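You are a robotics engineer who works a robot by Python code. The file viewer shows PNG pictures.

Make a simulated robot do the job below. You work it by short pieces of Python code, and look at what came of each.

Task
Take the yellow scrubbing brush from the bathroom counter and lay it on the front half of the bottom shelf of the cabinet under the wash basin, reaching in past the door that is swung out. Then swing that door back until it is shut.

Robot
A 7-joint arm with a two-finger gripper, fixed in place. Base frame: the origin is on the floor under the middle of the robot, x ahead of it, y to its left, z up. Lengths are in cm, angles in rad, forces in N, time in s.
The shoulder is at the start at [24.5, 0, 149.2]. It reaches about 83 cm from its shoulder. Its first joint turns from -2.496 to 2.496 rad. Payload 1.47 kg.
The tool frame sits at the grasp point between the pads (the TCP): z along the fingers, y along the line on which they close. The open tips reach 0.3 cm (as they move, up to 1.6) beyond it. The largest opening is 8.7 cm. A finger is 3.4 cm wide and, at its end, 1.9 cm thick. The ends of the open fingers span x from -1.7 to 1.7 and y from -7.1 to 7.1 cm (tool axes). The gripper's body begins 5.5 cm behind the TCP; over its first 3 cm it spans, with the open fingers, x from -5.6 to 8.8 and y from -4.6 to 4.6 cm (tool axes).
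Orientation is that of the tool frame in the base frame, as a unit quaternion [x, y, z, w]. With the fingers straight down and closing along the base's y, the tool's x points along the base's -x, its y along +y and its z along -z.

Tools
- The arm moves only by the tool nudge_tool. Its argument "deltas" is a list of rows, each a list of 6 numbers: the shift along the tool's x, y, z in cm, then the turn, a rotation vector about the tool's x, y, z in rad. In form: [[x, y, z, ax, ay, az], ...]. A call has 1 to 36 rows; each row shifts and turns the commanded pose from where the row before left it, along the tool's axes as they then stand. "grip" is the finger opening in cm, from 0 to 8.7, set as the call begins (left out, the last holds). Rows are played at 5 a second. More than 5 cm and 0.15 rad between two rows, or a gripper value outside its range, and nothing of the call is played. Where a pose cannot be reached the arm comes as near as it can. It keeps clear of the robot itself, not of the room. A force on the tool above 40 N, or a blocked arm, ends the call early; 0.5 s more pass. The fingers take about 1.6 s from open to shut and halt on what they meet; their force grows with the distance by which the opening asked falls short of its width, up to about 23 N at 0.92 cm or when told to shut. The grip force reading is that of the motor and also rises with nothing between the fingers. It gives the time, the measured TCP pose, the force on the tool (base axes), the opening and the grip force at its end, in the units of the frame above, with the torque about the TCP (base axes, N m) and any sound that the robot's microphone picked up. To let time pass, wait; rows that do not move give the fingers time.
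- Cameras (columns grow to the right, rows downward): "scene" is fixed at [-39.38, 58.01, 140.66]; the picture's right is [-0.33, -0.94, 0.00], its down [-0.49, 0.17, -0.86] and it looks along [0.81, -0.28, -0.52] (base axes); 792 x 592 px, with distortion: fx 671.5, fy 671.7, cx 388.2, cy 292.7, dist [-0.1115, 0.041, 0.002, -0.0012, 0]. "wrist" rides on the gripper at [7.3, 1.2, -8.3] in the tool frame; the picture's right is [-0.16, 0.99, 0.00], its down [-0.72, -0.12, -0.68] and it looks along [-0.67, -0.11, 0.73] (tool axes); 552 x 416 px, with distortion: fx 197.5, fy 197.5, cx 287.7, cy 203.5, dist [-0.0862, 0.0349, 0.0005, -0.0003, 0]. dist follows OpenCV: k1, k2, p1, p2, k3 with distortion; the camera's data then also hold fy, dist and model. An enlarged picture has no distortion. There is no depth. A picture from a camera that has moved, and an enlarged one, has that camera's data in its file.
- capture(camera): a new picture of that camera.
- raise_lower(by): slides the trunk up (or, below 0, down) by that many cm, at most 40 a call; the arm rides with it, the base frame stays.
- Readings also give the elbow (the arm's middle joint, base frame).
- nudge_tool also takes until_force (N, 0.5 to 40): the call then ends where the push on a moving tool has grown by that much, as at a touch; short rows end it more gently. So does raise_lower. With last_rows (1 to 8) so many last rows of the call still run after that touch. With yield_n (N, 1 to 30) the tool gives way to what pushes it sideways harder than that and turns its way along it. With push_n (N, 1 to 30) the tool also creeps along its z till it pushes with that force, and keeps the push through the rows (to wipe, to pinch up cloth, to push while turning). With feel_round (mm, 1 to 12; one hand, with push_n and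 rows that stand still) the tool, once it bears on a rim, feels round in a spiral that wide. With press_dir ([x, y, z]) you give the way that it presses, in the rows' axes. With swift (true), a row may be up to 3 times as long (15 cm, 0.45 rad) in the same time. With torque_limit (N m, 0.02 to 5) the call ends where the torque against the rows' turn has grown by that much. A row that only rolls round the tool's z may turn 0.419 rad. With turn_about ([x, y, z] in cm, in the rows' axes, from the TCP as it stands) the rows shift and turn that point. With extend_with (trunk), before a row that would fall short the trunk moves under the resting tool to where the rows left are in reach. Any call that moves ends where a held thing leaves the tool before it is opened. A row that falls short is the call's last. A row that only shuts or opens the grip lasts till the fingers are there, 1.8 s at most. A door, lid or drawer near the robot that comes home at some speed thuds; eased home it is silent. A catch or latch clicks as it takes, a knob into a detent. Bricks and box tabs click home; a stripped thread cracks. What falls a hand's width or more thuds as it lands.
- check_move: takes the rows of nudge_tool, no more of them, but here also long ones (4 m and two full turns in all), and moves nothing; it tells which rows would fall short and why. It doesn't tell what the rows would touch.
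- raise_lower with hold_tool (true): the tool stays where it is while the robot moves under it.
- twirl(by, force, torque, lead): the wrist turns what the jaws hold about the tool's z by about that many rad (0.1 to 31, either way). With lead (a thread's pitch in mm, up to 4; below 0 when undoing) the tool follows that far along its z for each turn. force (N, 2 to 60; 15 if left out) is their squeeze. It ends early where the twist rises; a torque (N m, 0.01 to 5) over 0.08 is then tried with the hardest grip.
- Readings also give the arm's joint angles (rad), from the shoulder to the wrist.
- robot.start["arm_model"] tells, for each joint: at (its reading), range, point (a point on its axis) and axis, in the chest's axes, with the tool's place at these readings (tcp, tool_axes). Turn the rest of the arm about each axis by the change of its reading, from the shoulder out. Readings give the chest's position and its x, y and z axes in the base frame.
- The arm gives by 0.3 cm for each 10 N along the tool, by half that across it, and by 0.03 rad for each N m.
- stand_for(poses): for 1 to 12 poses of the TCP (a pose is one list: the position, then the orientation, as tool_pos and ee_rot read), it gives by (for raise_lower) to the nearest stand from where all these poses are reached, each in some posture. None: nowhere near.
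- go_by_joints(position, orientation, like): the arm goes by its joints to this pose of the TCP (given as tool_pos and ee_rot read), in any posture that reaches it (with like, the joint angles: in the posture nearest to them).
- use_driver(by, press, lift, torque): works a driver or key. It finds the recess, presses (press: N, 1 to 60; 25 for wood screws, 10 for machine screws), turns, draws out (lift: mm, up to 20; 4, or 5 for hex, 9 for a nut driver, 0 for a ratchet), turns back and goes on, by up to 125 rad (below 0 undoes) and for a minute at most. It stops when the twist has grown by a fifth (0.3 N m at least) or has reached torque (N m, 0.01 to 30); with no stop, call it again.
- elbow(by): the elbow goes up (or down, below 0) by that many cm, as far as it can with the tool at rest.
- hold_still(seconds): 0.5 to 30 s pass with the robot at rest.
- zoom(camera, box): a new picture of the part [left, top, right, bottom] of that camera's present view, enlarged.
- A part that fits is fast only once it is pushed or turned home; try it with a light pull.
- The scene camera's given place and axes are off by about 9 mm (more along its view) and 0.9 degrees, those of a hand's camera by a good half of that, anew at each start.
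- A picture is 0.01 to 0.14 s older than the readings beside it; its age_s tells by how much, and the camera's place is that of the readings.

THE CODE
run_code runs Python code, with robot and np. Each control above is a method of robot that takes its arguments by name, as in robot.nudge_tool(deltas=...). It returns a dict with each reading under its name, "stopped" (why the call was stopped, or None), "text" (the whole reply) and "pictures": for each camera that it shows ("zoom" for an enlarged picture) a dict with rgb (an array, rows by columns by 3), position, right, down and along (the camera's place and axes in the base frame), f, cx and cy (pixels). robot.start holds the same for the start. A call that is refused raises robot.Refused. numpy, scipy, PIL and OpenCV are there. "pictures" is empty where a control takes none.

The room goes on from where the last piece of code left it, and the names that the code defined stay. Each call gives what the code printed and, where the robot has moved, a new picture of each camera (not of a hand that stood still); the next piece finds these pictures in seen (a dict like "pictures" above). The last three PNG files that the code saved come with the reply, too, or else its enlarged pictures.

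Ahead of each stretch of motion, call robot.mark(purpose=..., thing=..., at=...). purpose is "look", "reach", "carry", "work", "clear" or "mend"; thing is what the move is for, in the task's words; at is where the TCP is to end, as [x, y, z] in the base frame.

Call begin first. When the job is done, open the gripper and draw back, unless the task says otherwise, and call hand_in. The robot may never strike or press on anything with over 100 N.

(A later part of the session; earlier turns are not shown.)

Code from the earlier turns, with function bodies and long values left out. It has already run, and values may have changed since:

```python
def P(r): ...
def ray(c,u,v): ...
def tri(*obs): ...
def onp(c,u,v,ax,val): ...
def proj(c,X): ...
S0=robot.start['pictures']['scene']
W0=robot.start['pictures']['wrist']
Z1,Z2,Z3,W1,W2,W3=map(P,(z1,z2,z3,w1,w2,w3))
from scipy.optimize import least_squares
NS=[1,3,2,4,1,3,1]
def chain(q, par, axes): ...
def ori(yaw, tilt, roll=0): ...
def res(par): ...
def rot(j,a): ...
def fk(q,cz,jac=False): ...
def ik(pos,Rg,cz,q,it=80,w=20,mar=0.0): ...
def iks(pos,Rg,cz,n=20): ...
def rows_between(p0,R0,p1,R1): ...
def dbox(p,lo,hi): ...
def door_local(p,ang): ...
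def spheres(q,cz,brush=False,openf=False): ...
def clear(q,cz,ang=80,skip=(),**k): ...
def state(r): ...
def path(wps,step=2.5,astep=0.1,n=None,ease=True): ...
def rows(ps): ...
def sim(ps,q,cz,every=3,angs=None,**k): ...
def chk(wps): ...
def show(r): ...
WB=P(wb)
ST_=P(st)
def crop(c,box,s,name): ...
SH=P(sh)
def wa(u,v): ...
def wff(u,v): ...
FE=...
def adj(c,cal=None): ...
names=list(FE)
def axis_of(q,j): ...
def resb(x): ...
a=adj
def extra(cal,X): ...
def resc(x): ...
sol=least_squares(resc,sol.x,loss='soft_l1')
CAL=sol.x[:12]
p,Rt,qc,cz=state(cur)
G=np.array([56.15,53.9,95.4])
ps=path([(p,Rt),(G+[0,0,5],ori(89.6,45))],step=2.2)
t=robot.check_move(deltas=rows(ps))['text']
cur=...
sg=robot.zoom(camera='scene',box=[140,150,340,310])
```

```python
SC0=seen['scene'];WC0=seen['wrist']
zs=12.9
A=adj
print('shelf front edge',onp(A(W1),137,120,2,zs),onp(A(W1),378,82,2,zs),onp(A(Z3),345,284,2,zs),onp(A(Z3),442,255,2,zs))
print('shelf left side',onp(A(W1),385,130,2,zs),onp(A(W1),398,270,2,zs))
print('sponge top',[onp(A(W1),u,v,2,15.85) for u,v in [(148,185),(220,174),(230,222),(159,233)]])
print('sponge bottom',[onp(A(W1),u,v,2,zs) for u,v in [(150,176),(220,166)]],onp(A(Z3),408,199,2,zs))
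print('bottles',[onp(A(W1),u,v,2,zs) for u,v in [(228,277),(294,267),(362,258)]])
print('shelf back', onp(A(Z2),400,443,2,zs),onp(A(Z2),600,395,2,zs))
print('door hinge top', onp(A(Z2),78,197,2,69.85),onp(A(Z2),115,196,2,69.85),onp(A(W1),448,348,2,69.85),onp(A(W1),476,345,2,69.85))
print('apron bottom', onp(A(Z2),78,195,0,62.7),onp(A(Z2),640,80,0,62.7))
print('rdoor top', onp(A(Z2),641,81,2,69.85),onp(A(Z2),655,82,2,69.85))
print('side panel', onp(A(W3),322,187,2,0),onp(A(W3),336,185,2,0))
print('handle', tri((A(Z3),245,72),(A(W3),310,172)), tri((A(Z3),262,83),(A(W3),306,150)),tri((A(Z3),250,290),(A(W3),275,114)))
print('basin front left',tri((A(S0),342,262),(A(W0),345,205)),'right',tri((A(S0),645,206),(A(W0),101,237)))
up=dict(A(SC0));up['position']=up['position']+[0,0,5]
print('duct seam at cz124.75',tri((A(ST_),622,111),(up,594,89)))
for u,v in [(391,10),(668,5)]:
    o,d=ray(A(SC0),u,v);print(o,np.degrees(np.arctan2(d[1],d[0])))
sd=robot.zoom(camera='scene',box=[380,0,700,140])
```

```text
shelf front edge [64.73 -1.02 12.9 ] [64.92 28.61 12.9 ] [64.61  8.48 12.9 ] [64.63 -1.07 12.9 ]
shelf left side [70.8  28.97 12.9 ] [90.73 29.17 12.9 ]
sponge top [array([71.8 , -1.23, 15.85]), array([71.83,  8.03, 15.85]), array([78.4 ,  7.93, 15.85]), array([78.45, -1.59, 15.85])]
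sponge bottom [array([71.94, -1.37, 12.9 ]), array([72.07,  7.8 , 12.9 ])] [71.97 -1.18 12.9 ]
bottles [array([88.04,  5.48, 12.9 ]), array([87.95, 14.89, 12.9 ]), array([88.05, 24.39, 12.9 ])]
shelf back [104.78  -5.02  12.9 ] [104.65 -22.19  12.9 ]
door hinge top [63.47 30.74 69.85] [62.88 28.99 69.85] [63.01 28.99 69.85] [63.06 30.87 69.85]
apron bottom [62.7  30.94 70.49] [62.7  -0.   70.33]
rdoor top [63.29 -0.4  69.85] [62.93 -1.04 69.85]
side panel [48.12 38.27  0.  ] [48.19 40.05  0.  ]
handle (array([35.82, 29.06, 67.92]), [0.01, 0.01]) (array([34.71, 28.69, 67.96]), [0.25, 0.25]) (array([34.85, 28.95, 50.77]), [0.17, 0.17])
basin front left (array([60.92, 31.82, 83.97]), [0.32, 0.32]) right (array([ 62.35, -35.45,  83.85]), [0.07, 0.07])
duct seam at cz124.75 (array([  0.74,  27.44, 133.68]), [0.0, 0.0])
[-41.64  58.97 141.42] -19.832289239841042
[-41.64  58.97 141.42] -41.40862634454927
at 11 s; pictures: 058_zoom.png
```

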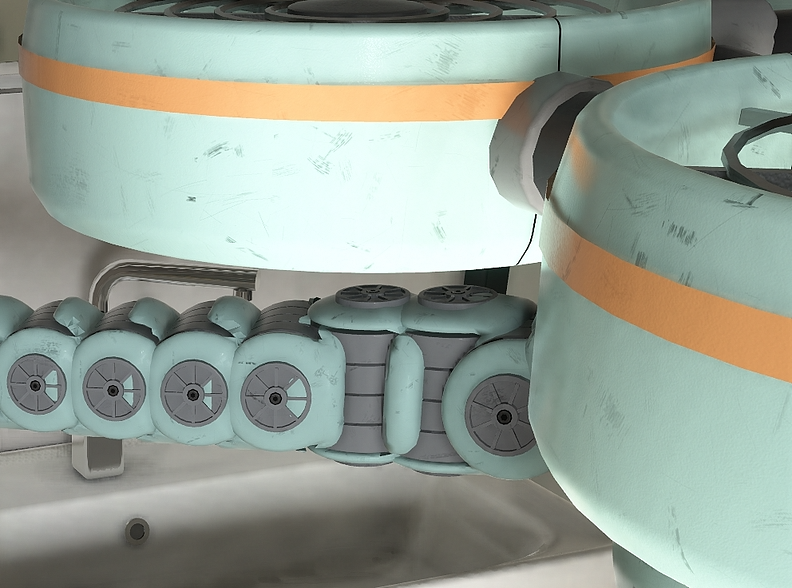

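```python
BOX={'counter':([47.4,38.2,84],[105,104,88.1]),'panel':([47.4,38.2,0],[105,40.1,88]),'upcab':([73,38,88],[105,104,200]),
'basin':([60.9,-35.5,80],[105,32.3,85.5]),'apron':([62.7,-34,70],[105,31,81]),'rdoor':([62.7,-34,11],[64.7,-0.8,70]),'rhandle':([58.7,-6,49],[62.8,-2.7,69]),
'lwall':([64.6,28.9,11],[105,31,70]),'shelf':([64.6,-33,11],[105,30,12.9]),'upshelf':([86.2,5.4,36.5],[105,29,38.5]),'bottles':([87.8,1,13],[96,29,36]),
'sponge':([71.7,-1.6,13],[78.5,8.1,16]),'trap':([77,-5.5,50],[87,2.5,70]),'shower':([28,-120,0],[105,-44,200])}
HINGE=np.array([63.0,29.9])
def clear(q,cz,ang=80,skip=(),**k):
    c,r=spheres(q,cz,**k);o={}
    for n,(lo,hi) in BOX.items(): d=dbox(c,lo,hi)-r;o[n]=(round(float(d.min()),1),int(d.argmin()))
    L=door_local(c,ang)
    d=dbox(L,[0,-0.9,11],[31,0.9,70])-r;o['door']=(round(float(d.min()),1),int(d.argmin()))
    d=dbox(L,[26,0.9,49],[29,4.8,69])-r;o['handle']=(round(float(d.min()),1),int(d.argmin()))
    return sorted([(v,n) for n,v in o.items() if n not in skip])[:3]
p,Rt,qc,cz=state(cur)
def rel(x,y,dz,yaw,tl=45,c=None): return (np.array([x,y,(cz if c is None else c)+dz]),ori(yaw,tl))
for dz in (-48,-50,-52,-54):
  for xe,ye in ((50.5,12),(50.5,14)):
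    w=[(p,Rt),rel(52,38,-35,62),rel(50,24,dz+5,38),rel(xe,ye,dz,24)]
    print(dz,xe,ye,chk(path(w,step=3)+[rel(63,15.5,dz+2,17),rel(75.3,18.5,-45,12)]))
```

```text
-48 50.5 12 every row is in reach
-48 50.5 14 every row is in reach
-50 50.5 12 every row is in reach
-50 50.5 14 every row is in reach
-52 50.5 12 every row is in reach
-52 50.5 14 every row is in reach
-54 50.5 12 every row is in reach
-54 50.5 14 every row is in reach
at 11 s; pictures: scene, wrist
```

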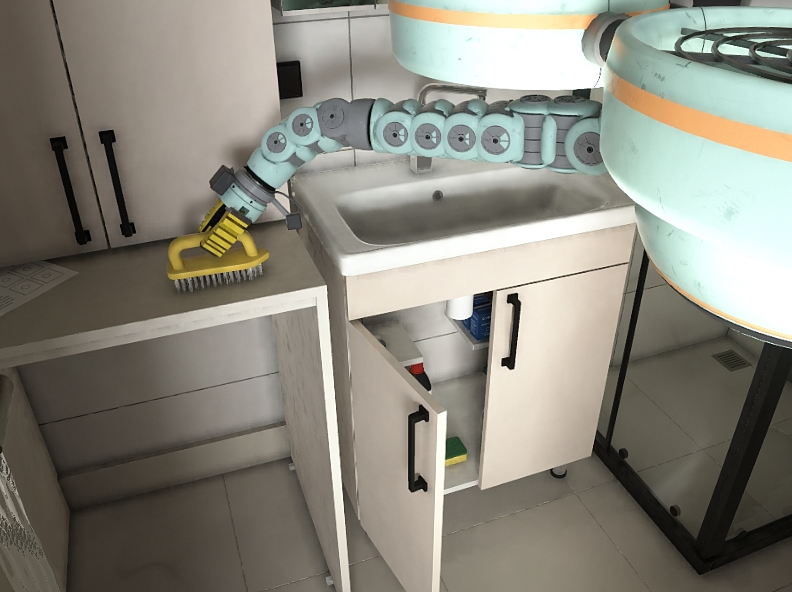

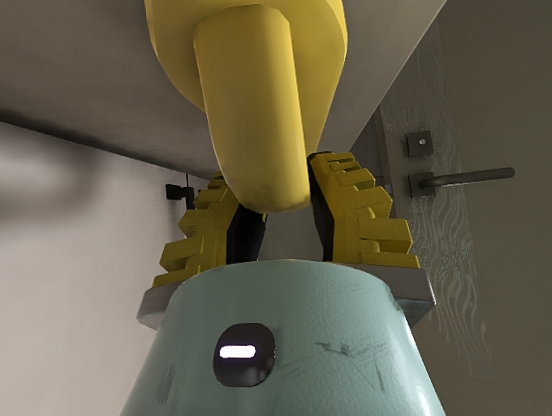

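```python
def carry(c): return [(p+[0,0,c-cz],Rt),rel(52,38,-34,61,c=c),rel(49.7,24,-43.5,37,c=c),rel(49.5,13,-50,23,c=c)]
print(chk(path(carry(cz),step=3)+[rel(63,15.5,-48,17),rel(75.3,18.5,-45,12)]))
c=138.0
qe=sim(path(carry(c),step=3),qc,c,every=2,brush=True)
for c2 in (130,120,110,100,90,80,76): print(c2,clear(qe,c2,brush=True))
c=77
qf=sim(path([rel(49.5,13,-50,23,c=c),rel(75.3,18.5,-45,12,c=c)]),qe,c,every=2,brush=True)
for c2 in (72,68,65.3): print(c2,clear(qf,c2,brush=True))
```

```text
every row is in reach
0 [ 56.23  53.96 113.61] [-0.68  0.51 -0.13  0.01  0.53 -0.32 -0.81] 0.0 elb [ 47.39  25.43 130.3 ] [((12.2, 14), 'upcab'), ((18.2, 18), 'counter')]
2 [ 55.51  51.38 112.13] [-0.24  0.47 -0.42  0.03  0.27 -0.29 -0.55] 0.0 elb [ 47.19  21.97 128.55] [((13.4, 14), 'upcab'), ((16.7, 18), 'counter')]
4 [ 54.19  46.58 109.33] [-0.06  0.65 -0.63 -0.19  1.16 -0.11 -0.91] 0.8 elb [ 45.4   20.94 133.25] [((13.6, 20), 'counter'), ((13.9, 18), 'panel')]
5 [ 53.55  44.19 107.9 ] [-0.08  0.65 -0.63 -0.21  1.4  -0.09 -1.11] 2.5 elb [ 45.21  20.97 132.56] [((11.3, 20), 'counter'), ((11.7, 18), 'panel')]
6 [ 52.93  41.81 106.44] [-0.11  0.65 -0.63 -0.25  2.   -0.08 -1.65] 3.9 elb [ 44.72  21.15 131.6 ] [((8.8, 20), 'counter'), ((9.3, 18), 'panel')]
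7 [ 52.35  39.45 104.95] [-0.16  0.65 -0.63 -0.3   2.64 -0.09 -2.21] 4.9 elb [ 43.85  21.52 130.63] [((6.5, 20), 'counter'), ((7.0, 19), 'panel')]
8 [ 51.79  37.11 103.41] [-0.17  0.65 -0.63 -0.3   2.46 -0.06 -1.97] 6.0 elb [ 43.67  21.68 130.63] [((4.9, 20), 'counter'), ((5.6, 19), 'panel')]
9 [ 51.28  34.78 101.83] [-0.19  0.65 -0.63 -0.3   1.97 -0.03 -1.42] 7.2 elb [ 43.38  21.93 130.63] [((3.5, 20), 'counter'), ((4.0, 20), 'panel')]
10 [ 50.82  32.46 100.22] [-0.2   0.65 -0.63 -0.3   0.82 -0.03 -0.19] 8.5 elb [ 42.99  22.26 130.63] [((2.3, 20), 'counter'), ((2.4, 20), 'panel')]
11 [50.42 30.13 98.61] [-0.22  0.65 -0.63 -0.3   0.29 -0.06  0.42] 9.8 elb [ 42.65  22.54 130.63] [((1.3, 20), 'counter'), ((1.4, 20), 'panel')]
12 [50.08 27.79 97.  ] [-0.22  0.65 -0.63 -0.3   0.16 -0.09  0.63] 11.2 elb [ 42.52  22.65 130.63] [((1.7, 20), 'counter'), ((1.8, 20), 'panel')]
13 [49.82 25.42 95.42] [-0.22  0.65 -0.63 -0.3   0.13 -0.11  0.72] 12.5 elb [ 42.68  22.51 130.63] [((3.3, 20), 'counter'), ((3.4, 20), 'panel')]
14 [49.64 23.03 93.89] [-0.19  0.65 -0.63 -0.3   0.16 -0.13  0.73] 13.8 elb [ 43.3   22.   130.63] [((3.3, 20), 'basin'), ((5.5, 20), 'counter')]
15 [49.53 20.6  92.4 ] [-0.14  0.65 -0.63 -0.3   0.22 -0.15  0.67] 15.2 elb [ 44.4   21.   130.63] [((2.7, 20), 'basin'), ((7.5, 20), 'apron')]
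16 [49.49 18.14 90.94] [-0.07  0.65 -0.63 -0.3   0.29 -0.16  0.59] 16.6 elb [ 45.75  19.63 130.63] [((2.1, 20), 'basin'), ((7.0, 20), 'apron')]
17 [49.48 15.66 89.51] [ 0.01  0.65 -0.63 -0.3   0.36 -0.17  0.5 ] 17.9 elb [ 47.28  17.83 130.63] [((1.6, 20), 'basin'), ((6.4, 20), 'apron')]
18 [49.49 13.87 88.49] [ 0.08  0.65 -0.63 -0.3   0.42 -0.17  0.42] 18.9 elb [ 48.44  16.23 130.63] [((1.2, 20), 'basin'), ((6.1, 20), 'apron')]
19 [49.5 13.  88. ] [ 0.11  0.65 -0.63 -0.3   0.44 -0.17  0.37] 19.3 elb [ 49.    15.36 130.63] [((1.1, 20), 'basin'), ((5.9, 20), 'apron')]
130 [((-2.1, 20), 'basin'), ((-0.2, 20), 'apron'), ((12.0, 20), 'door')]
120 [((-1.3, 14), 'basin'), ((-0.3, 20), 'apron'), ((6.8, 20), 'door')]
110 [((-0.4, 13), 'basin'), ((0.4, 14), 'apron'), ((5.9, 16), 'door')]
100 [((1.0, 11), 'basin'), ((1.4, 13), 'apron'), ((4.1, 14), 'door')]
90 [((2.8, 11), 'apron'), ((3.7, 12), 'door'), ((4.2, 10), 'basin')]
80 [((3.7, 12), 'door'), ((5.7, 10), 'apron'), ((7.3, 14), 'lwall')]
76 [((3.7, 12), 'door'), ((7.3, 14), 'lwall'), ((7.4, 9), 'apron')]
0 [49.5 13.  27. ] [ 0.11  0.65 -0.63 -0.3   0.44 -0.17  0.37] 19.3 elb [49.   15.36 69.63] [((3.7, 12), 'door'), ((7.0, 9), 'apron')]
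1 [50.31 13.17 27.16] [ 0.13  0.65 -0.63 -0.3   0.44 -0.17  0.36] 18.8 elb [49.21 15.03 69.63] [((4.1, 12), 'door'), ((6.8, 9), 'apron')]
2 [51.98 13.53 27.48] [ 0.15  0.65 -0.63 -0.3   0.44 -0.15  0.35] 17.7 elb [49.55 14.44 69.63] [((4.8, 12), 'door'), ((6.4, 9), 'apron')]
3 [54.29 14.02 27.93] [ 0.18  0.65 -0.63 -0.3   0.44 -0.14  0.34] 16.3 elb [49.93 13.77 69.63] [((5.7, 12), 'door'), ((6.1, 9), 'apron')]
4 [56.61 14.52 28.38] [ 0.2   0.65 -0.63 -0.3   0.41 -0.12  0.36] 14.9 elb [50.21 13.23 69.63] [((5.8, 9), 'apron'), ((6.3, 14), 'door')]
5 [58.93 15.01 28.83] [ 0.22  0.65 -0.63 -0.3   0.38 -0.1   0.39] 13.5 elb [50.43 12.79 69.63] [((5.6, 9), 'apron'), ((6.7, 14), 'door')]
6 [61.24 15.5  29.28] [ 0.23  0.65 -0.63 -0.3   0.32 -0.09  0.45] 12.2 elb [50.61 12.41 69.63] [((5.4, 9), 'apron'), ((7.1, 14), 'door')]
7 [63.56 16.   29.72] [ 0.24  0.65 -0.63 -0.3   0.24 -0.07  0.53] 11.0 elb [50.76 12.09 69.63] [((5.2, 9), 'apron'), ((7.5, 14), 'door')]
8 [65.87 16.49 30.17] [ 0.51  0.46 -0.63 -0.3  -2.31 -0.21  2.62] 0.2 elb [48.58  7.12 59.83] [((7.9, 7), 'rhandle'), ((8.1, 20), 'lwall')]
10 [70.51 17.48 31.07] [ 0.32  0.46 -0.49 -0.26 -2.23 -0.17  2.49] 0.0 elb [50.89  8.2  60.15] [((7.1, 7), 'rhandle'), ((7.3, 20), 'lwall')]
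12 [74.49 18.33 31.84] [ 0.07  0.46 -0.32 -0.21 -2.15 -0.13  2.35] 0.0 elb [52.77  9.73 60.1 ] [((5.5, 20), 'bottles'), ((6.6, 20), 'lwall')]
13 [75.3 18.5 32. ] [ 0.01  0.46 -0.27 -0.21 -2.12 -0.11  2.31] 0.0 elb [53.08 10.12 60.04] [((4.7, 20), 'bottles'), ((6.5, 20), 'lwall')]
72 [((4.7, 20), 'bottles'), ((6.5, 20), 'lwall'), ((6.8, 18), 'shelf')]
68 [((2.8, 18), 'shelf'), ((4.7, 20), 'bottles'), ((6.5, 20), 'lwall')]
65.3 [((0.1, 18), 'shelf'), ((4.7, 20), 'bottles'), ((6.5, 18), 'sponge')]
at 11 s; pictures: scene, wrist
```

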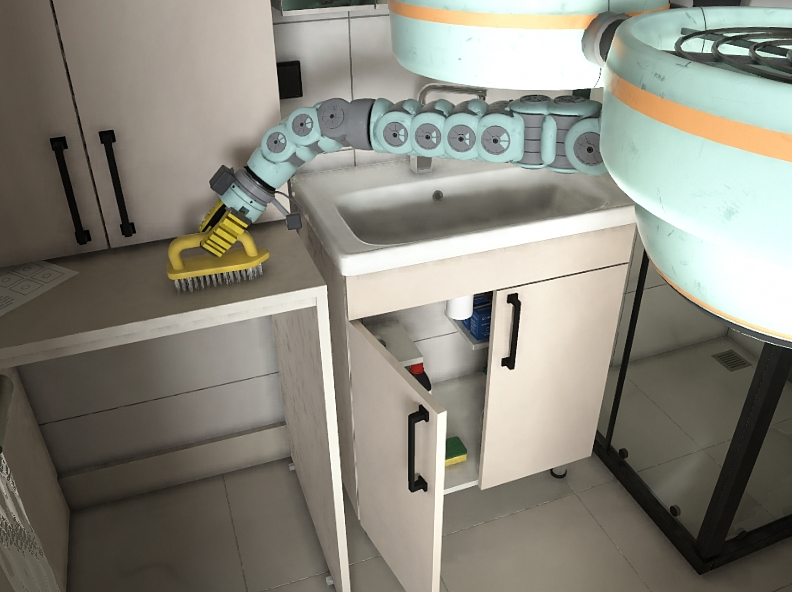

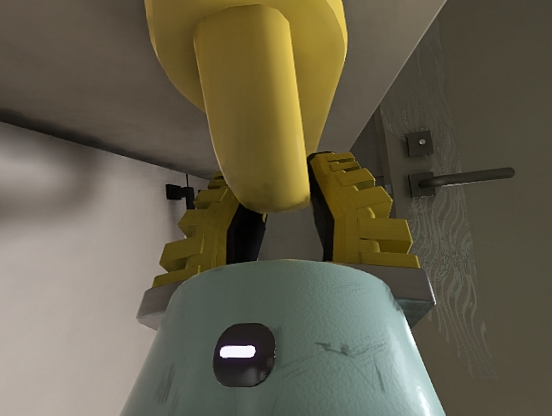

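```python
def simq(ps,q,cz,angs=None,**k):
    worst=0;mc=((99,0),'')
    for i,(pp,Rg) in enumerate(ps):
        q,e=ik(pp,Rg,cz,q);worst=max(worst,e);mc=min(mc,clear(q,cz,ang=80 if angs is None else angs[i],**k)[0])
    return q,round(worst,2),mc
c=140.0
def carry(c,w1,w2=(51.5,36,-35,58,45)): return [(p+[0,0,c-cz],Rt),rel(*w1,c=c),rel(*w2,c=c),rel(49.7,24,-43.5,38,c=c),rel(49.5,13,-50,23,c=c)]
for w1 in [(54.5,48,-26,80,45),(54.5,48,-25,80,45),(54.5,48,-26,85,45),(54.5,48,-26,80,40),(54.5,48,-25,83,40),(55.5,48,-26,83,42),(54.5,47,-27,82,40)]:
    print(w1,simq(path(carry(c,w1),step=3),qc,c,brush=True),chk(path(carry(cz,w1),step=3)+[rel(63,15.5,-48,17),rel(75.3,18.5,-45,12)]))
```

```text
(54.5, 48, -26, 80, 45) (array([-0.08, -0.19, -0.36,  0.49,  0.02, -0.24, -0.93]), np.float64(0.02), ((3.9, 20), 'basin')) every row is in reach
(54.5, 48, -25, 80, 45) (array([-0.08, -0.19, -0.36,  0.49,  0.02, -0.24, -0.93]), np.float64(0.02), ((3.9, 20), 'basin')) every row is in reach
(54.5, 48, -26, 85, 45) (array([-0.08, -0.19, -0.36,  0.49,  0.02, -0.24, -0.93]), np.float64(0.02), ((3.9, 20), 'basin')) every row is in reach
(54.5, 48, -26, 80, 40) (array([ 0.11,  0.65, -0.63, -0.3 ,  0.44, -0.17,  0.37]), np.float64(19.29), ((3.1, 20), 'basin')) every row is in reach
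(54.5, 48, -25, 83, 40) (array([-0.08, -0.19, -0.36,  0.49,  0.02, -0.24, -0.93]), np.float64(0.02), ((3.9, 20), 'basin')) every row is in reach
(55.5, 48, -26, 83, 42) (array([-0.08, -0.19, -0.36,  0.49,  0.02, -0.24, -0.93]), np.float64(0.02), ((3.9, 20), 'basin')) every row is in reach
(54.5, 47, -27, 82, 40) (array([-0.08, -0.19, -0.36,  0.49,  0.02, -0.24, -0.93]), np.float64(0.02), ((3.9, 20), 'basin')) every row is in reach
at 11 s; pictures: scene, wrist
```

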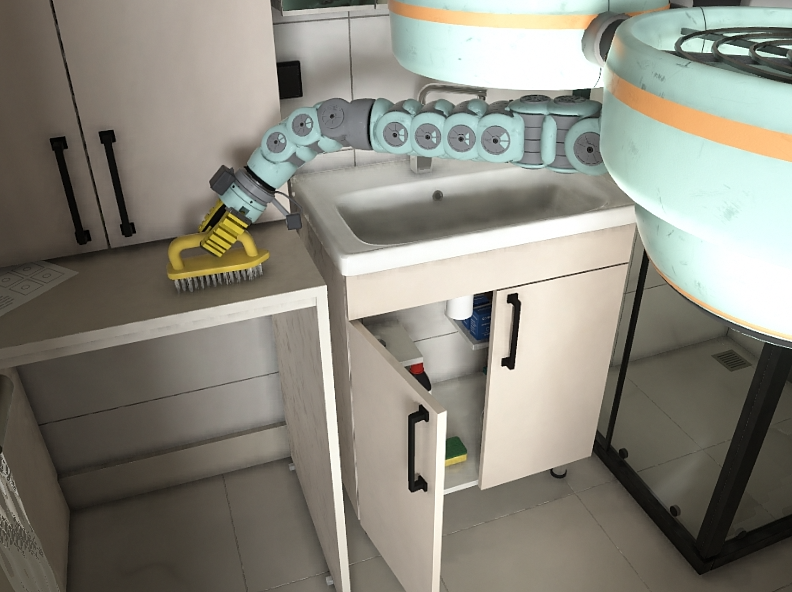

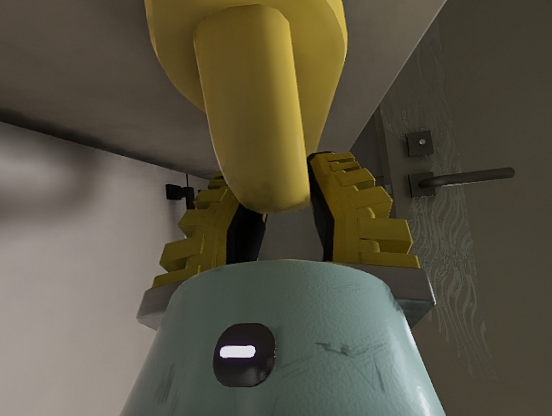

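```python
PLACE=np.array([75.0,18.5,20.3])
robot.mark(purpose='carry',thing='yellow scrubbing brush',at=[float(x) for x in PLACE])
cur=robot.raise_lower(by=20);show(cur)
p,Rt,qc,cz=state(cur)
ps=path(carry(cz,(54.6,48,-25.2,83,45)),step=3)
s=simq(ps,qc,cz,brush=True);t=robot.check_move(deltas=rows(ps))['text'];print(s,t)
if cur['stopped'] is None and cur['opening']>1.2 and t.startswith('every') and s[1]<0.5:
    cur=robot.nudge_tool(deltas=rows(ps));show(cur)
```

```text
{'stopped': None, 't': 14.2, 'tool_pos': [56.05, 53.91, 115.28], 'ee_rot': [-0.65, 0.655, 0.273, 0.272], 'force': [1.0, 0.7, -0.3], 'wrist_torque': [0.0, 0.02, 0.03], 'opening': 1.64, 'grip_force': 27.4, 'joint angles': [-0.648, 0.506, -0.15, 0.01, 0.518, -0.314, -0.794], 'elbow': [47.66, 25.13, 131.94], 'chest position': [-0.05, -0.01, 139.67]}
(array([-0.08, -0.19, -0.36,  0.49,  0.02, -0.24, -0.93]), np.float64(0.02), ((3.9, 20), 'basin')) every row is in reach
{'stopped': None, 't': 18.7, 'tool_pos': [49.65, 12.81, 89.9], 'ee_rot': [-0.186, 0.905, 0.074, 0.375], 'force': [-0.1, 0.0, -2.0], 'wrist_torque': [-0.01, 0.02, 0.03], 'opening': 1.59, 'grip_force': 27.4, 'joint angles': [-0.229, -0.176, -0.265, 0.501, -0.044, -0.241, -0.604], 'elbow': [20.24, 6.27, 108.44], 'chest position': [-0.06, -0.0, 139.69]}
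joints allow a turn about the tool's z of [0.0, -4.887]
at 19 s; pictures: scene, wrist
```

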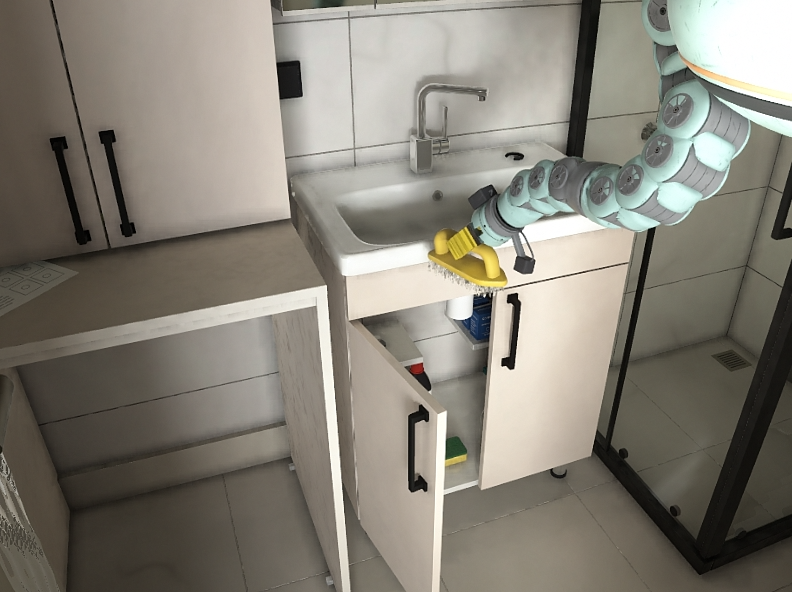

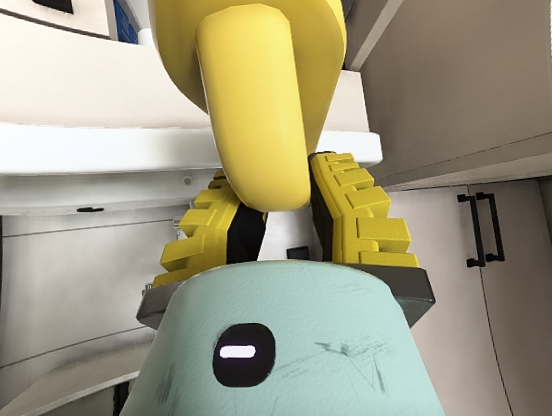

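```python
WD=seen['wrist'];SD=seen['scene']
p,Rt,qc,cz=state(cur)
b1=tri((A(WD),379,133),(A(S0),343,277));print('basin lower left corner',b1)
print('apron corner',tri((A(WD),360,72),(A(Z2),78,196)))
print('rdoor top corner',tri((A(WD),110,40),(A(Z2),655,82)))
cl=[clear(qc,c2,brush=True)[0] for c2 in range(139,75,-3)];print(min(cl))
if b1[0][0]>59.8 and min(cl)[0][0]>2.5:
    robot.mark(purpose='carry',thing='yellow scrubbing brush',at=[float(x) for x in PLACE])
    cur=robot.raise_lower(by=-40);show(cur)
```

```text
basin lower left corner (array([61.79, 31.8 , 80.67]), [0.01, 0.01])
apron corner (array([62.78, 30.92, 70.37]), [0.01, 0.01])
rdoor top corner (array([64.71, -1.96, 68.71]), [0.1, 0.1])
((3.8, 20), 'basin')
{'stopped': None, 't': 23.8, 'tool_pos': [49.69, 12.82, 50.01], 'ee_rot': [-0.186, 0.905, 0.074, 0.375], 'force': [-0.4, 0.0, -0.8], 'wrist_torque': [-0.01, 0.01, -0.02], 'opening': 1.59, 'grip_force': 27.7, 'joint angles': [-0.216, -0.176, -0.272, 0.499, -0.038, -0.239, -0.634], 'elbow': [20.08, 6.53, 68.7], 'chest position': [-0.02, 0.04, 99.86]}
at 24 s; pictures: scene, wrist
```

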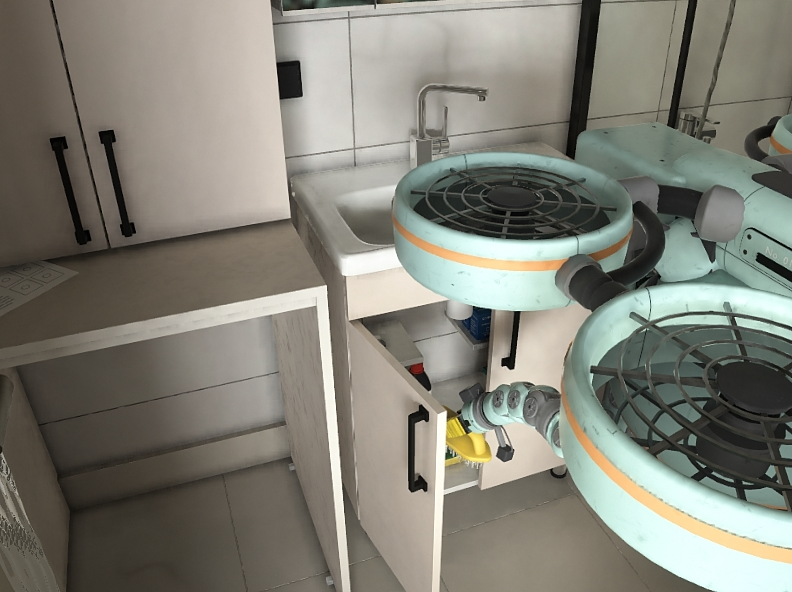

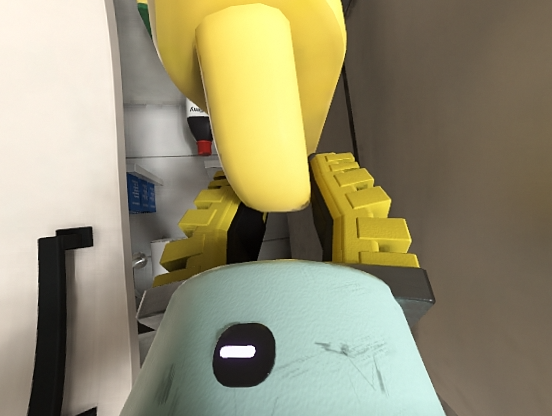

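```python
WE=seen['wrist'];SE=seen['scene']
print('upper shelf corner',tri((A(WE),205,168),(A(Z2),367,340)),'sponge back right',tri((A(WE),138,8),(A(Z3),384,130),(A(W1),159,233)))
robot.mark(purpose='carry',thing='yellow scrubbing brush',at=[float(x) for x in PLACE])
cur=robot.raise_lower(by=-23);show(cur)
p,Rt,qc,cz=state(cur)
ps=path([(p,Rt),rel(75.0,18.5,-45.5,12)],step=2.6)
qf=sim(ps,qc,cz,every=2,brush=True);print(robot.check_move(deltas=rows(ps))['text'])
for c2 in (72,68,65.8): print(c2,clear(qf,c2,brush=True))
```

```text
upper shelf corner (array([85.81,  5.64, 38.94]), [0.15, 0.15]) sponge back right (array([81.33, -3.57,  9.75]), [2.14, 2.04, 0.49])
{'stopped': None, 't': 27.0, 'tool_pos': [49.42, 12.95, 26.97], 'ee_rot': [-0.186, 0.905, 0.074, 0.375], 'force': [-0.2, -0.5, -0.8], 'wrist_torque': [0.07, -0.03, 0.03], 'opening': 1.59, 'grip_force': 27.7, 'joint angles': [-0.227, -0.178, -0.279, 0.503, -0.051, -0.243, -0.628], 'elbow': [20.07, 6.68, 45.49], 'chest position': [-0.09, -0.08, 76.53]}
0 [49.42 12.95 26.97] [-0.23 -0.18 -0.28  0.5  -0.05 -0.24 -0.63] 0.0 elb [19.97  6.65 45.55] [((9.4, 20), 'door'), ((11.4, 20), 'shelf')]
2 [51.88 13.48 27.36] [-0.19 -0.15 -0.3   0.49 -0.11 -0.25 -0.61] 0.0 elb [22.21  7.75 45.51] [((9.4, 20), 'door'), ((10.0, 20), 'shelf')]
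4 [56.47 14.48 28.09] [-0.11 -0.1  -0.32  0.46 -0.23 -0.26 -0.57] 0.0 elb [26.52  9.46 45.74] [((8.4, 20), 'shelf'), ((9.2, 9), 'door')]
6 [61.06 15.48 28.82] [-0.02 -0.04 -0.35  0.41 -0.36 -0.26 -0.48] 0.0 elb [30.93 10.61 46.34] [((7.1, 8), 'door'), ((8.6, 20), 'shelf')]
8 [65.65 16.47 29.55] [ 0.07  0.02 -0.36  0.34 -0.5  -0.24 -0.33] 0.0 elb [35.47 11.01 47.25] [((6.9, 8), 'door'), ((8.2, 20), 'lwall')]
10 [70.25 17.47 30.28] [ 0.14  0.1  -0.36  0.26 -0.64 -0.22 -0.06] 0.0 elb [40.34 10.5  48.46] [((7.3, 20), 'lwall'), ((8.3, 8), 'door')]
12 [74.2  18.33 30.9 ] [ 0.1   0.19 -0.3   0.17 -0.71 -0.2   0.28] 0.0 elb [45.1   9.65 50.12] [((5.8, 20), 'bottles'), ((6.6, 20), 'lwall')]
13 [75.   18.5  31.03] [ 0.07  0.22 -0.29  0.15 -0.71 -0.19  0.35] 0.0 elb [46.13  9.56 50.61] [((5.0, 20), 'bottles'), ((6.5, 20), 'lwall')]
every row is in reach
72 [((5.0, 20), 'bottles'), ((6.3, 20), 'shelf'), ((6.5, 20), 'lwall')]
68 [((2.3, 20), 'shelf'), ((5.0, 20), 'bottles'), ((6.5, 20), 'lwall')]
65.8 [((0.1, 20), 'shelf'), ((5.0, 20), 'bottles'), ((6.5, 20), 'lwall')]
at 27 s; pictures: scene, wrist
```

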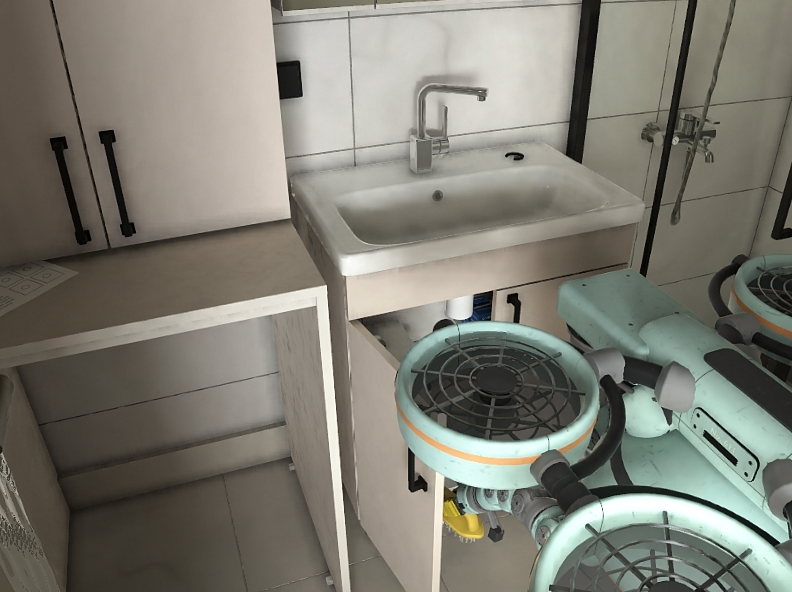

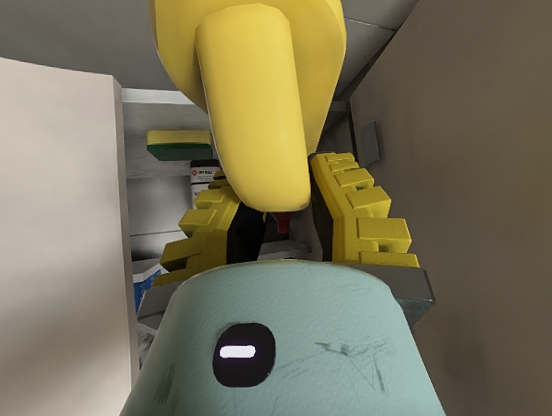

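```python
WG=seen['wrist']
print('sponge top FR',tri((A(WG),147,146),(A(W1),148,185),(A(Z3),410,176)))
print('sponge bottom FR',tri((A(WG),147,130),(A(W1),150,176)))
print('rdoor bottom',tri((A(WG),112,75),(A(W1),135,99),(A(Z3),450,285)))
for z in (12.5,13,13.5): print(z,onp(A(WG),125,102,2,z),onp(A(WG),190,105,2,z),onp(A(WG),345,111,2,z),onp(A(W1),137,120,2,z))
wz=robot.zoom(camera='wrist',box=[100,60,240,190])
```

```text
sponge top FR (array([71.82, -1.18, 15.9 ]), [0.05, 0.05, 0.05])
sponge bottom FR (array([71.75, -1.13, 13.4 ]), [0.12, 0.12])
rdoor bottom (array([62.68, -0.93, 11.32]), [0.09, 0.07, 0.15])
12.5 [65.86 -1.25 12.5 ] [66.07  6.12 12.5 ] [65.63 29.58 12.5 ] [64.87 -1.12 12.5 ]
13 [65.   -0.89 13.  ] [65.21  6.24 13.  ] [64.78 28.94 13.  ] [64.69 -1.   13.  ]
13.5 [64.15 -0.54 13.5 ] [64.35  6.36 13.5 ] [63.93 28.31 13.5 ] [64.52 -0.88 13.5 ]
at 27 s; pictures: 087_zoom.png
```

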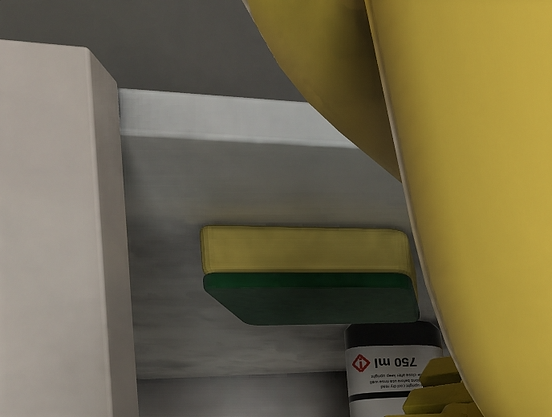

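```python
PLACE=np.array([75.0,18.5,20.5])
ps=path([(p,Rt),rel(75.0,18.5,-44.5,12)],step=2.6)
t=robot.check_move(deltas=rows(ps+[rel(75.0,18.5,-46.8,12)]))['text'];print(t)
assert t.startswith('every')
robot.mark(purpose='carry',thing='yellow scrubbing brush',at=[float(x) for x in PLACE])
cur=robot.nudge_tool(deltas=rows(ps));show(cur)
p,Rt,qc,cz=state(cur)
cl=[clear(qc,cz-k,brush=True,skip=('shelf',))[0] for k in (0,4,8,11.5)];print(cl)
assert cur['stopped'] is None and min(cl)[0][0]>2.5
WH=robot.capture(camera='wrist')['pictures']['wrist']
cur=robot.raise_lower(by=float(21.9-p[2]));show(cur)
p,Rt,qc,cz=state(cur)
assert cur['stopped'] is None and np.linalg.norm(cur['force'])<3.5
dn=[float(x) for x in Rt.inv().apply([0,0,-0.22])]+[0,0,0]
cur=robot.nudge_tool(deltas=[dn]*10,until_force=2.5);show(cur)
```

```text
every row is in reach
{'stopped': None, 't': 30.0, 'tool_pos': [75.17, 18.44, 32.06], 'ee_rot': [-0.098, 0.918, 0.041, 0.382], 'force': [-0.3, -0.6, -1.8], 'wrist_torque': [-0.01, 0.01, -0.01], 'opening': 1.59, 'grip_force': 27.7, 'joint angles': [0.075, 0.209, -0.295, 0.164, -0.691, -0.208, 0.302], 'elbow': [45.98, 9.91, 51.08], 'chest position': [-0.0, -0.12, 76.7]}
joints allow a turn about the tool's z of [2.618, -5.934]
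[((4.9, 20), 'bottles'), ((4.9, 20), 'bottles'), ((4.9, 20), 'bottles'), ((4.9, 20), 'bottles')]
{'stopped': None, 't': 31.8, 'tool_pos': [75.1, 18.55, 21.92], 'ee_rot': [-0.097, 0.918, 0.041, 0.383], 'force': [0.1, -0.4, -1.5], 'wrist_torque': [-0.01, 0.0, -0.03], 'opening': 1.59, 'grip_force': 27.7, 'joint angles': [0.119, 0.208, -0.318, 0.155, -0.737, -0.204, 0.316], 'elbow': [46.01, 9.62, 40.57], 'chest position': [0.02, 0.03, 66.44]}
{'stopped': "stopped in row 9: the force on the tool changed by as much as was asked; the commanded pose now lies on the row's line, as far along as the tool got", 't': 34.1, 'tool_pos': [75.2, 18.6, 20.46], 'ee_rot': [-0.096, 0.918, 0.041, 0.383], 'force': [-0.5, 0.0, 0.0], 'wrist_torque': [0.05, 0.02, 0.02], 'opening': 1.65, 'grip_force': 27.3, 'joint angles': [0.068, 0.225, -0.276, 0.129, -0.737, -0.18, 0.414], 'elbow': [46.58, 9.39, 40.4], 'chest position': [0.06, 0.04, 66.44]}
joints allow a turn about the tool's z of [2.618, -5.934]
stopped in row 9 the force on the tool changed by as much as was asked; the commanded pose now lies on the row's line, as far along as the tool got
at 34 s; pictures: scene, wrist
```

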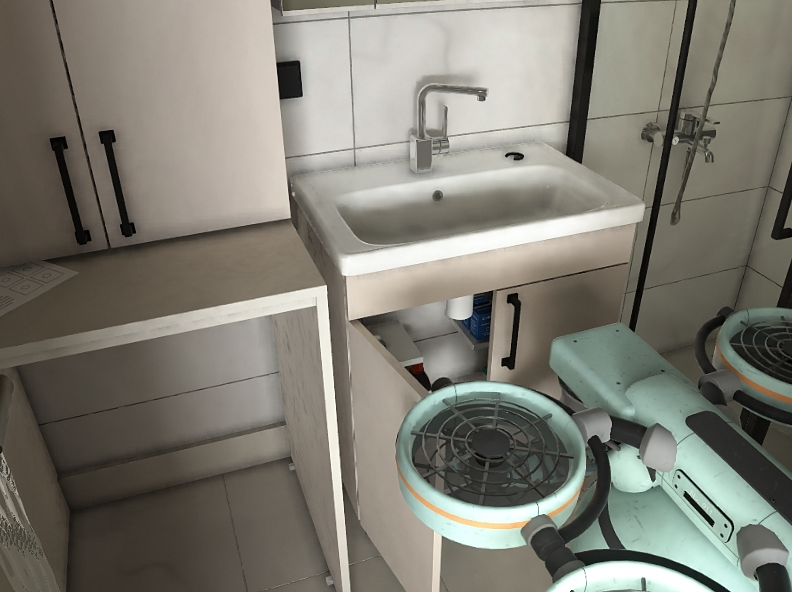

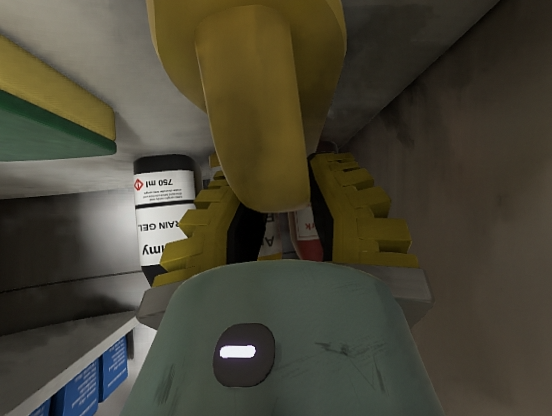

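```python
p,Rt,qc,cz=state(cur)
H=np.array([63.0,30.7])
def dpt(th,s,off,z):
    a_=np.radians(th);e=np.array([-np.sin(a_),-np.cos(a_)]);n=np.array([-np.cos(a_),np.sin(a_)])
    return np.r_[H+s*e+(0.2+off)*n,z]
print(dpt(80,31.1,0,70),dpt(0,31.1,0,70))
def around(c,dz,hd,tl):
    z=c+dz
    return [(p+[0,0,c-cz],Rt),rel(56,14,-51,12,45,c=c),rel(37,13,dz+2,10,42,c=c),rel(26,21.5,dz,hd/2+5,tl-5,c=c),rel(27.5,30,dz,hd,tl,c=c),(dpt(80,26.5,3.8,z),ori(hd,tl))]
def push(c,dz,hd,tl,dz2=None,ths=np.linspace(80,0,17)):
    dz2=dz if dz2 is None else dz2
    return [(dpt(th,26.5,2.3,c+dz+(dz2-dz)*(1-th/80)),ori(hd*th/80,45+(tl-45)*th/80)) for th in ths]
c=cz+22
for dz in (-56,-60,-64):
  for hd,tl in ((-10,45),(-20,45),(-10,55),(-20,55),(0,50)):
    ps1=path(around(c,dz,hd,tl),step=3)
    q1,e1,m1=simq(ps1,qc,c);q2,e2,m2=simq(push(c,dz,hd,tl),q1,c,angs=np.linspace(80,0,17)-6)
    print(dz,hd,tl,len(ps1),q1,e1,m1,'|',q2,e2,m2)
    print('    ',chk(path(around(cz,dz,hd,tl),step=5,ease=False)+push(cz,dz,hd,tl)[::2]))
```

```text
[32.34 25.5  70.  ] [62.8 -0.4 70. ]
-56 -10 45 27 [ 1.3  -0.31 -0.06  0.08 -0.78  0.35 -0.67] 0.44 ((1.4, 16), 'door') | [-0.14 -0.01 -0.03  0.32 -0.33 -0.15  0.35] 0.02 ((2.3, 17), 'door')
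     every row is in reach
-56 -20 45 27 [ 1.51 -0.27  0.03 -0.01 -0.75  0.44 -0.74] 1.88 ((1.4, 16), 'door') | [-0.23 -0.01  0.01  0.32 -0.33 -0.16  0.48] 0.02 ((2.3, 17), 'door')
     would fall short: row 14, 15, 16 (row 14: the arm can't take that pose from this posture; short by 2.2 cm and 0.052 rad; another p
-56 -10 55 27 [ 1.41 -0.27  0.03  0.03 -0.92  0.43 -0.63] 2.93 ((0.3, 16), 'door') | [ 1.53  0.17 -0.44 -0.27  0.05  0.26 -1.19] 2.89 ((1.5, 17), 'door')
     would fall short: row 13, 14, 15, 16 (row 13: the arm can't take that pose from this posture; short by 3.7 cm and 0.087 rad; anoth
-56 -20 55 27 [ 1.45 -0.28  0.03  0.03 -0.8   0.46 -0.62] 4.28 ((-0.4, 17), 'door') | [ 1.52  0.17 -0.44 -0.27  0.05  0.26 -1.18] 2.77 ((1.5, 17), 'door')
     would fall short: row 13, 14, 15, 16, 17 (row 13: the arm can't take that pose from this posture; short by 2.9 cm and 0.087 rad; a
-56 0 50 27 [ 1.13 -0.3  -0.11  0.11 -0.89  0.33 -0.6 ] 0.25 ((0.7, 14), 'door') | [-0.21 -0.01  0.    0.32 -0.33 -0.16  0.45] 0.02 ((2.3, 17), 'door')
     every row is in reach
-60 -10 45 28 [ 1.49 -0.25  0.02  0.03 -0.85  0.37 -0.69] 3.18 ((-0.1, 14), 'door') | [ 2.45 -0.02 -0.16 -0.2  -0.64  0.11 -1.81] 1.47 ((1.9, 16), 'door')
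     would fall short: row 13, 14, 15, 16 (row 13: the arm can't take that pose from this posture; short by 3.8 cm and 0.087 rad; anoth
-60 -20 45 28 [ 1.55 -0.21  0.04 -0.07 -0.73  0.44 -0.8 ] 4.27 ((-0.7, 16), 'door') | [ 2.45 -0.02 -0.16 -0.2  -0.65  0.11 -1.81] 2.62 ((1.4, 17), 'door')
     would fall short: row 13, 14, 15, 16, 17 (row 13: the arm can't take that pose from this posture; short by 2.9 cm and 0.087 rad; a
-60 -10 55 28 [ 1.46 -0.19  0.04 -0.06 -0.9   0.45 -0.75] 5.54 ((-1.6, 16), 'door') | [ 2.21 -0.   -0.23 -0.19 -0.57  0.12 -1.61] 3.67 ((0.5, 16), 'door')
     would fall short: row 12, 13, 14, 15, 16, 17 (row 12: the arm can't take that pose from this posture; short by 3.3 cm and 0.07 rad
-60 -20 55 28 [ 1.47 -0.22  0.03 -0.03 -0.77  0.46 -0.68] 6.53 ((-1.9, 16), 'door') | [ 1.96  0.02 -0.28 -0.18 -0.47  0.14 -1.43] 4.94 ((0.0, 17), 'door')
     would fall short: row 12, 13, 14, 15, 16, 17, 18 (row 12: the arm can't take that pose from this posture; short by 2.6 cm and 0.07
-60 0 50 28 [ 1.48 -0.18  0.05 -0.07 -1.    0.4  -0.84] 2.91 ((-0.6, 14), 'door') | [ 2.45 -0.02 -0.16 -0.2  -0.65  0.11 -1.81] 1.04 ((1.7, 14), 'door')
     would fall short: row 13, 14, 15, 16 (row 13: the arm can't take that pose from this posture; short by 4.5 cm and 0.07 rad; anothe
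-64 -10 45 28 [ 1.54 -0.2   0.04 -0.04 -0.8   0.37 -0.77] 5.98 ((-1.8, 16), 'door') | [ 2.46 -0.15 -0.13  0.02 -2.51  0.11 -0.02] 4.45 ((0.2, 16), 'door')
     would fall short: row 12, 13, 14, 15, 16, 17 (row 12: the arm is stretched; short by 4.0 cm and 0.052 rad; another posture of the 
-64 -20 45 28 [ 1.55 -0.21  0.03 -0.04 -0.69  0.4  -0.73] 6.97 ((-2.2, 16), 'door') | [ 2.46 -0.15 -0.13  0.02 -2.51  0.11 -0.02] 5.54 ((-0.1, 16), 'door')
     would fall short: row 12, 13, 14, 15, 16, 17, 18, 19 (row 12: the arm is stretched; short by 3.3 cm and 0.07 rad; another posture 
-64 -10 55 28 [ 1.46 -0.19  0.04 -0.04 -0.86  0.41 -0.68] 8.16 ((-3.2, 16), 'door') | [ 2.46 -0.15 -0.13  0.02 -2.51  0.11 -0.02] 6.58 ((-1.1, 16), 'door')
     would fall short: row 11, 12, 13, 14, 15, 16, 17, 18 (row 11: the arm is stretched; short by 2.7 cm and 0.035 rad; another posture
-64 -20 55 28 [ 1.49 -0.21  0.03 -0.04 -0.74  0.43 -0.65] 9.16 ((-3.5, 16), 'door') | [ 2.46 -0.15 -0.13  0.02 -2.51  0.11 -0.02] 7.71 ((-1.5, 17), 'door')
     would fall short: row 11, 12, 13, 14, 15, 16, 17, 18, 19, 20 (row 11: the arm is stretched; short by 2.2 cm and 0.052 rad; another
-64 0 50 28 [ 1.5  -0.17  0.04 -0.05 -0.98  0.37 -0.77] 6.01 ((-2.1, 16), 'door') | [ 2.46 -0.15 -0.13  0.02 -2.51  0.11 -0.02] 4.27 ((-0.1, 14), 'door')
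     would fall short: row 12, 13, 14, 15, 16, 17 (row 12: the arm is stretched; short by 4.5 cm and 0.052 rad; another posture of the
at 34 s; pictures: scene, wrist
```

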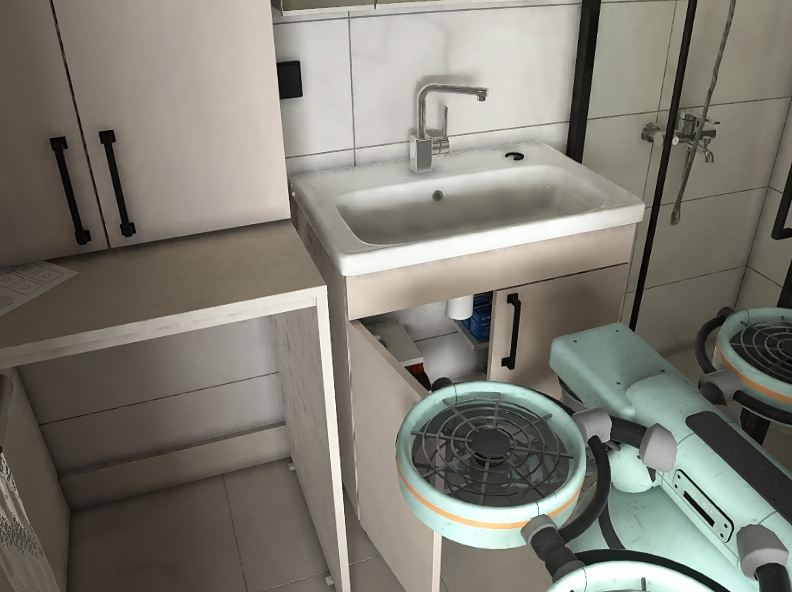

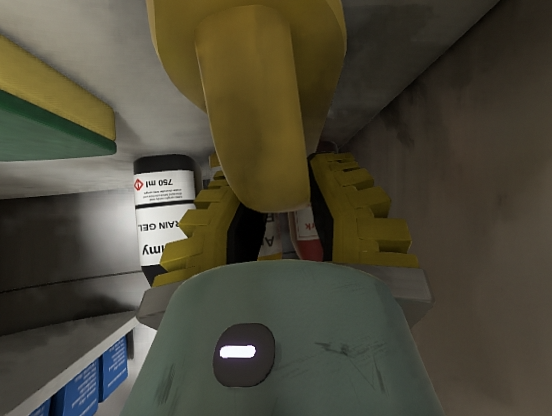

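```python
def around(c,dz,hd,tl,dm=-56):
    z=c+dz
    return [(p+[0,0,c-cz],Rt),rel(56,14,-51,12,45,c=c),rel(38,14,dm-1,10,42,c=c),rel(26,21.5,dm,hd/2+5,tl-5,c=c),rel(27.5,30.5,dz-1,hd,tl,c=c),(dpt(80,27,4.2,z),ori(hd,tl))]
def simx(ps,q,cz,angs=None):
    worst=0;mc=99;jm=0;tot=0
    for i,(pp,Rg) in enumerate(ps):
        q2,e=ik(pp,Rg,cz,q);worst=max(worst,e)
        if i: jm=max(jm,np.abs((q2-q)*NS).max());tot+=np.abs((q2-q)*NS).sum()
        q=q2;cc,rr=spheres(q,cz);L=door_local(cc,80 if angs is None else angs[i]);d=dbox(L,[0,-0.9,11],[31,0.9,70])-rr;mc=min(mc,d[:14].min())
    return q,'err %.1f armclear %.1f maxstep %.2f tot %.1f'%(worst,mc,jm,tot)
for dz,dm in ((-48,-54),(-51,-55),(-53,-57)):
  for hd,tl in ((-10,45),(-20,45),(-20,35),(0,45)):
    ps1=path(around(c,dz,hd,tl,dm),step=3)
    q1,s1=simx(ps1,qc,c);q2,s2=simx(push(c,dz,hd,tl),q1,c,angs=np.linspace(80,0,17))
    print(dz,hd,tl,len(ps1),q1,s1,'|',q2,s2)
    print('    ',chk(path(around(cz,dz,hd,tl,dm),step=5,ease=False)+push(cz,dz,hd,tl)[::2]))
```

```text
-48 -10 45 27 [ 0.47 -0.36 -0.51  0.17 -0.45  0.3  -0.98] err 0.0 armclear 4.3 maxstep 0.20 tot 10.3 | [ 1.62 -0.42 -0.63  0.36 -2.86  0.23  0.19] err 4.5 armclear 2.4 maxstep 0.47 tot 9.4
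     every row is in reach
-48 -20 45 27 [ 0.63 -0.35 -0.44  0.12 -0.34  0.38 -0.95] err 0.0 armclear 5.2 maxstep 0.24 tot 11.1 | [ 1.62 -0.42 -0.63  0.36 -2.86  0.23  0.19] err 4.5 armclear 3.3 maxstep 0.45 tot 9.9
     every row is in reach
-48 -20 35 27 [ 0.61 -0.4  -0.54  0.18 -0.37  0.29 -1.07] err 0.0 armclear 4.0 maxstep 0.21 tot 10.8 | [ 1.62 -0.42 -0.63  0.36 -2.86  0.23  0.19] err 4.5 armclear 2.1 maxstep 0.41 tot 8.8
     every row is in reach
-48 0 45 27 [ 0.31 -0.36 -0.58  0.21 -0.54  0.23 -1.  ] err 0.0 armclear 3.3 maxstep 0.20 tot 9.8 | [ 1.62 -0.42 -0.63  0.36 -2.86  0.23  0.19] err 4.5 armclear 1.5 maxstep 0.56 tot 9.0
     every row is in reach
-51 -10 45 27 [ 0.58 -0.32 -0.41  0.12 -0.34  0.32 -0.96] err 0.0 armclear 4.3 maxstep 0.27 tot 10.9 | [ 0.49 -0.1  -0.41  0.38 -0.24 -0.2  -0.84] err 0.1 armclear 2.4 maxstep 0.19 tot 6.3
     every row is in reach
-51 -20 45 27 [ 0.74 -0.28 -0.35  0.03 -0.23  0.43 -0.94] err 0.0 armclear 5.2 maxstep 0.47 tot 12.8 | [ 0.56 -0.11 -0.45  0.38 -0.23 -0.19 -0.96] err 0.1 armclear 3.3 maxstep 0.26 tot 6.7
     every row is in reach
-51 -20 35 27 [ 0.79 -0.38 -0.42  0.17 -0.37  0.28 -0.98] err 0.0 armclear 4.0 maxstep 0.23 tot 11.0 | [ 0.92 -0.21 -0.63  0.32 -2.86  0.12  1.07] err 6.8 armclear 2.1 maxstep 0.47 tot 11.1
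     every row is in reach
-51 0 45 27 [ 0.43 -0.32 -0.47  0.18 -0.44  0.24 -0.97] err 0.0 armclear 3.3 maxstep 0.20 tot 10.1 | [ 0.41 -0.09 -0.37  0.39 -0.25 -0.2  -0.71] err 0.0 armclear 1.5 maxstep 0.18 tot 6.0
     every row is in reach
-53 -10 45 27 [ 0.65 -0.27 -0.36  0.06 -0.25  0.36 -0.96] err 0.0 armclear 4.3 maxstep 0.41 tot 12.0 | [ 0.41 -0.07 -0.32  0.35 -0.21 -0.17 -0.63] err 0.0 armclear 2.4 maxstep 0.23 tot 5.7
     every row is in reach
-53 -20 45 27 [ 1.25 -0.34 -0.1   0.1  -0.64  0.39 -0.68] err 0.5 armclear 5.3 maxstep 0.60 tot 13.5 | [-0.07 -0.04 -0.08  0.38 -0.26 -0.2   0.14] err 0.0 armclear 3.3 maxstep 0.24 tot 9.1
     would fall short: row 14 (row 14: the arm can't take that pose from this posture; short by 0.7 cm and 0.017 rad; another posture o
-53 -20 35 27 [ 0.87 -0.35 -0.35  0.13 -0.31  0.3  -0.97] err 0.0 armclear 4.0 maxstep 0.28 tot 11.1 | [ 0.42 -0.07 -0.32  0.35 -0.21 -0.17 -0.65] err 0.0 armclear 2.1 maxstep 0.17 tot 6.0
     every row is in reach
-53 0 45 27 [ 0.51 -0.3  -0.41  0.15 -0.38  0.26 -0.96] err 0.0 armclear 3.3 maxstep 0.22 tot 10.3 | [ 0.31 -0.06 -0.28  0.36 -0.23 -0.18 -0.47] err 0.0 armclear 1.5 maxstep 0.17 tot 5.5
     every row is in reach
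at 34 s; pictures: scene, wrist
```

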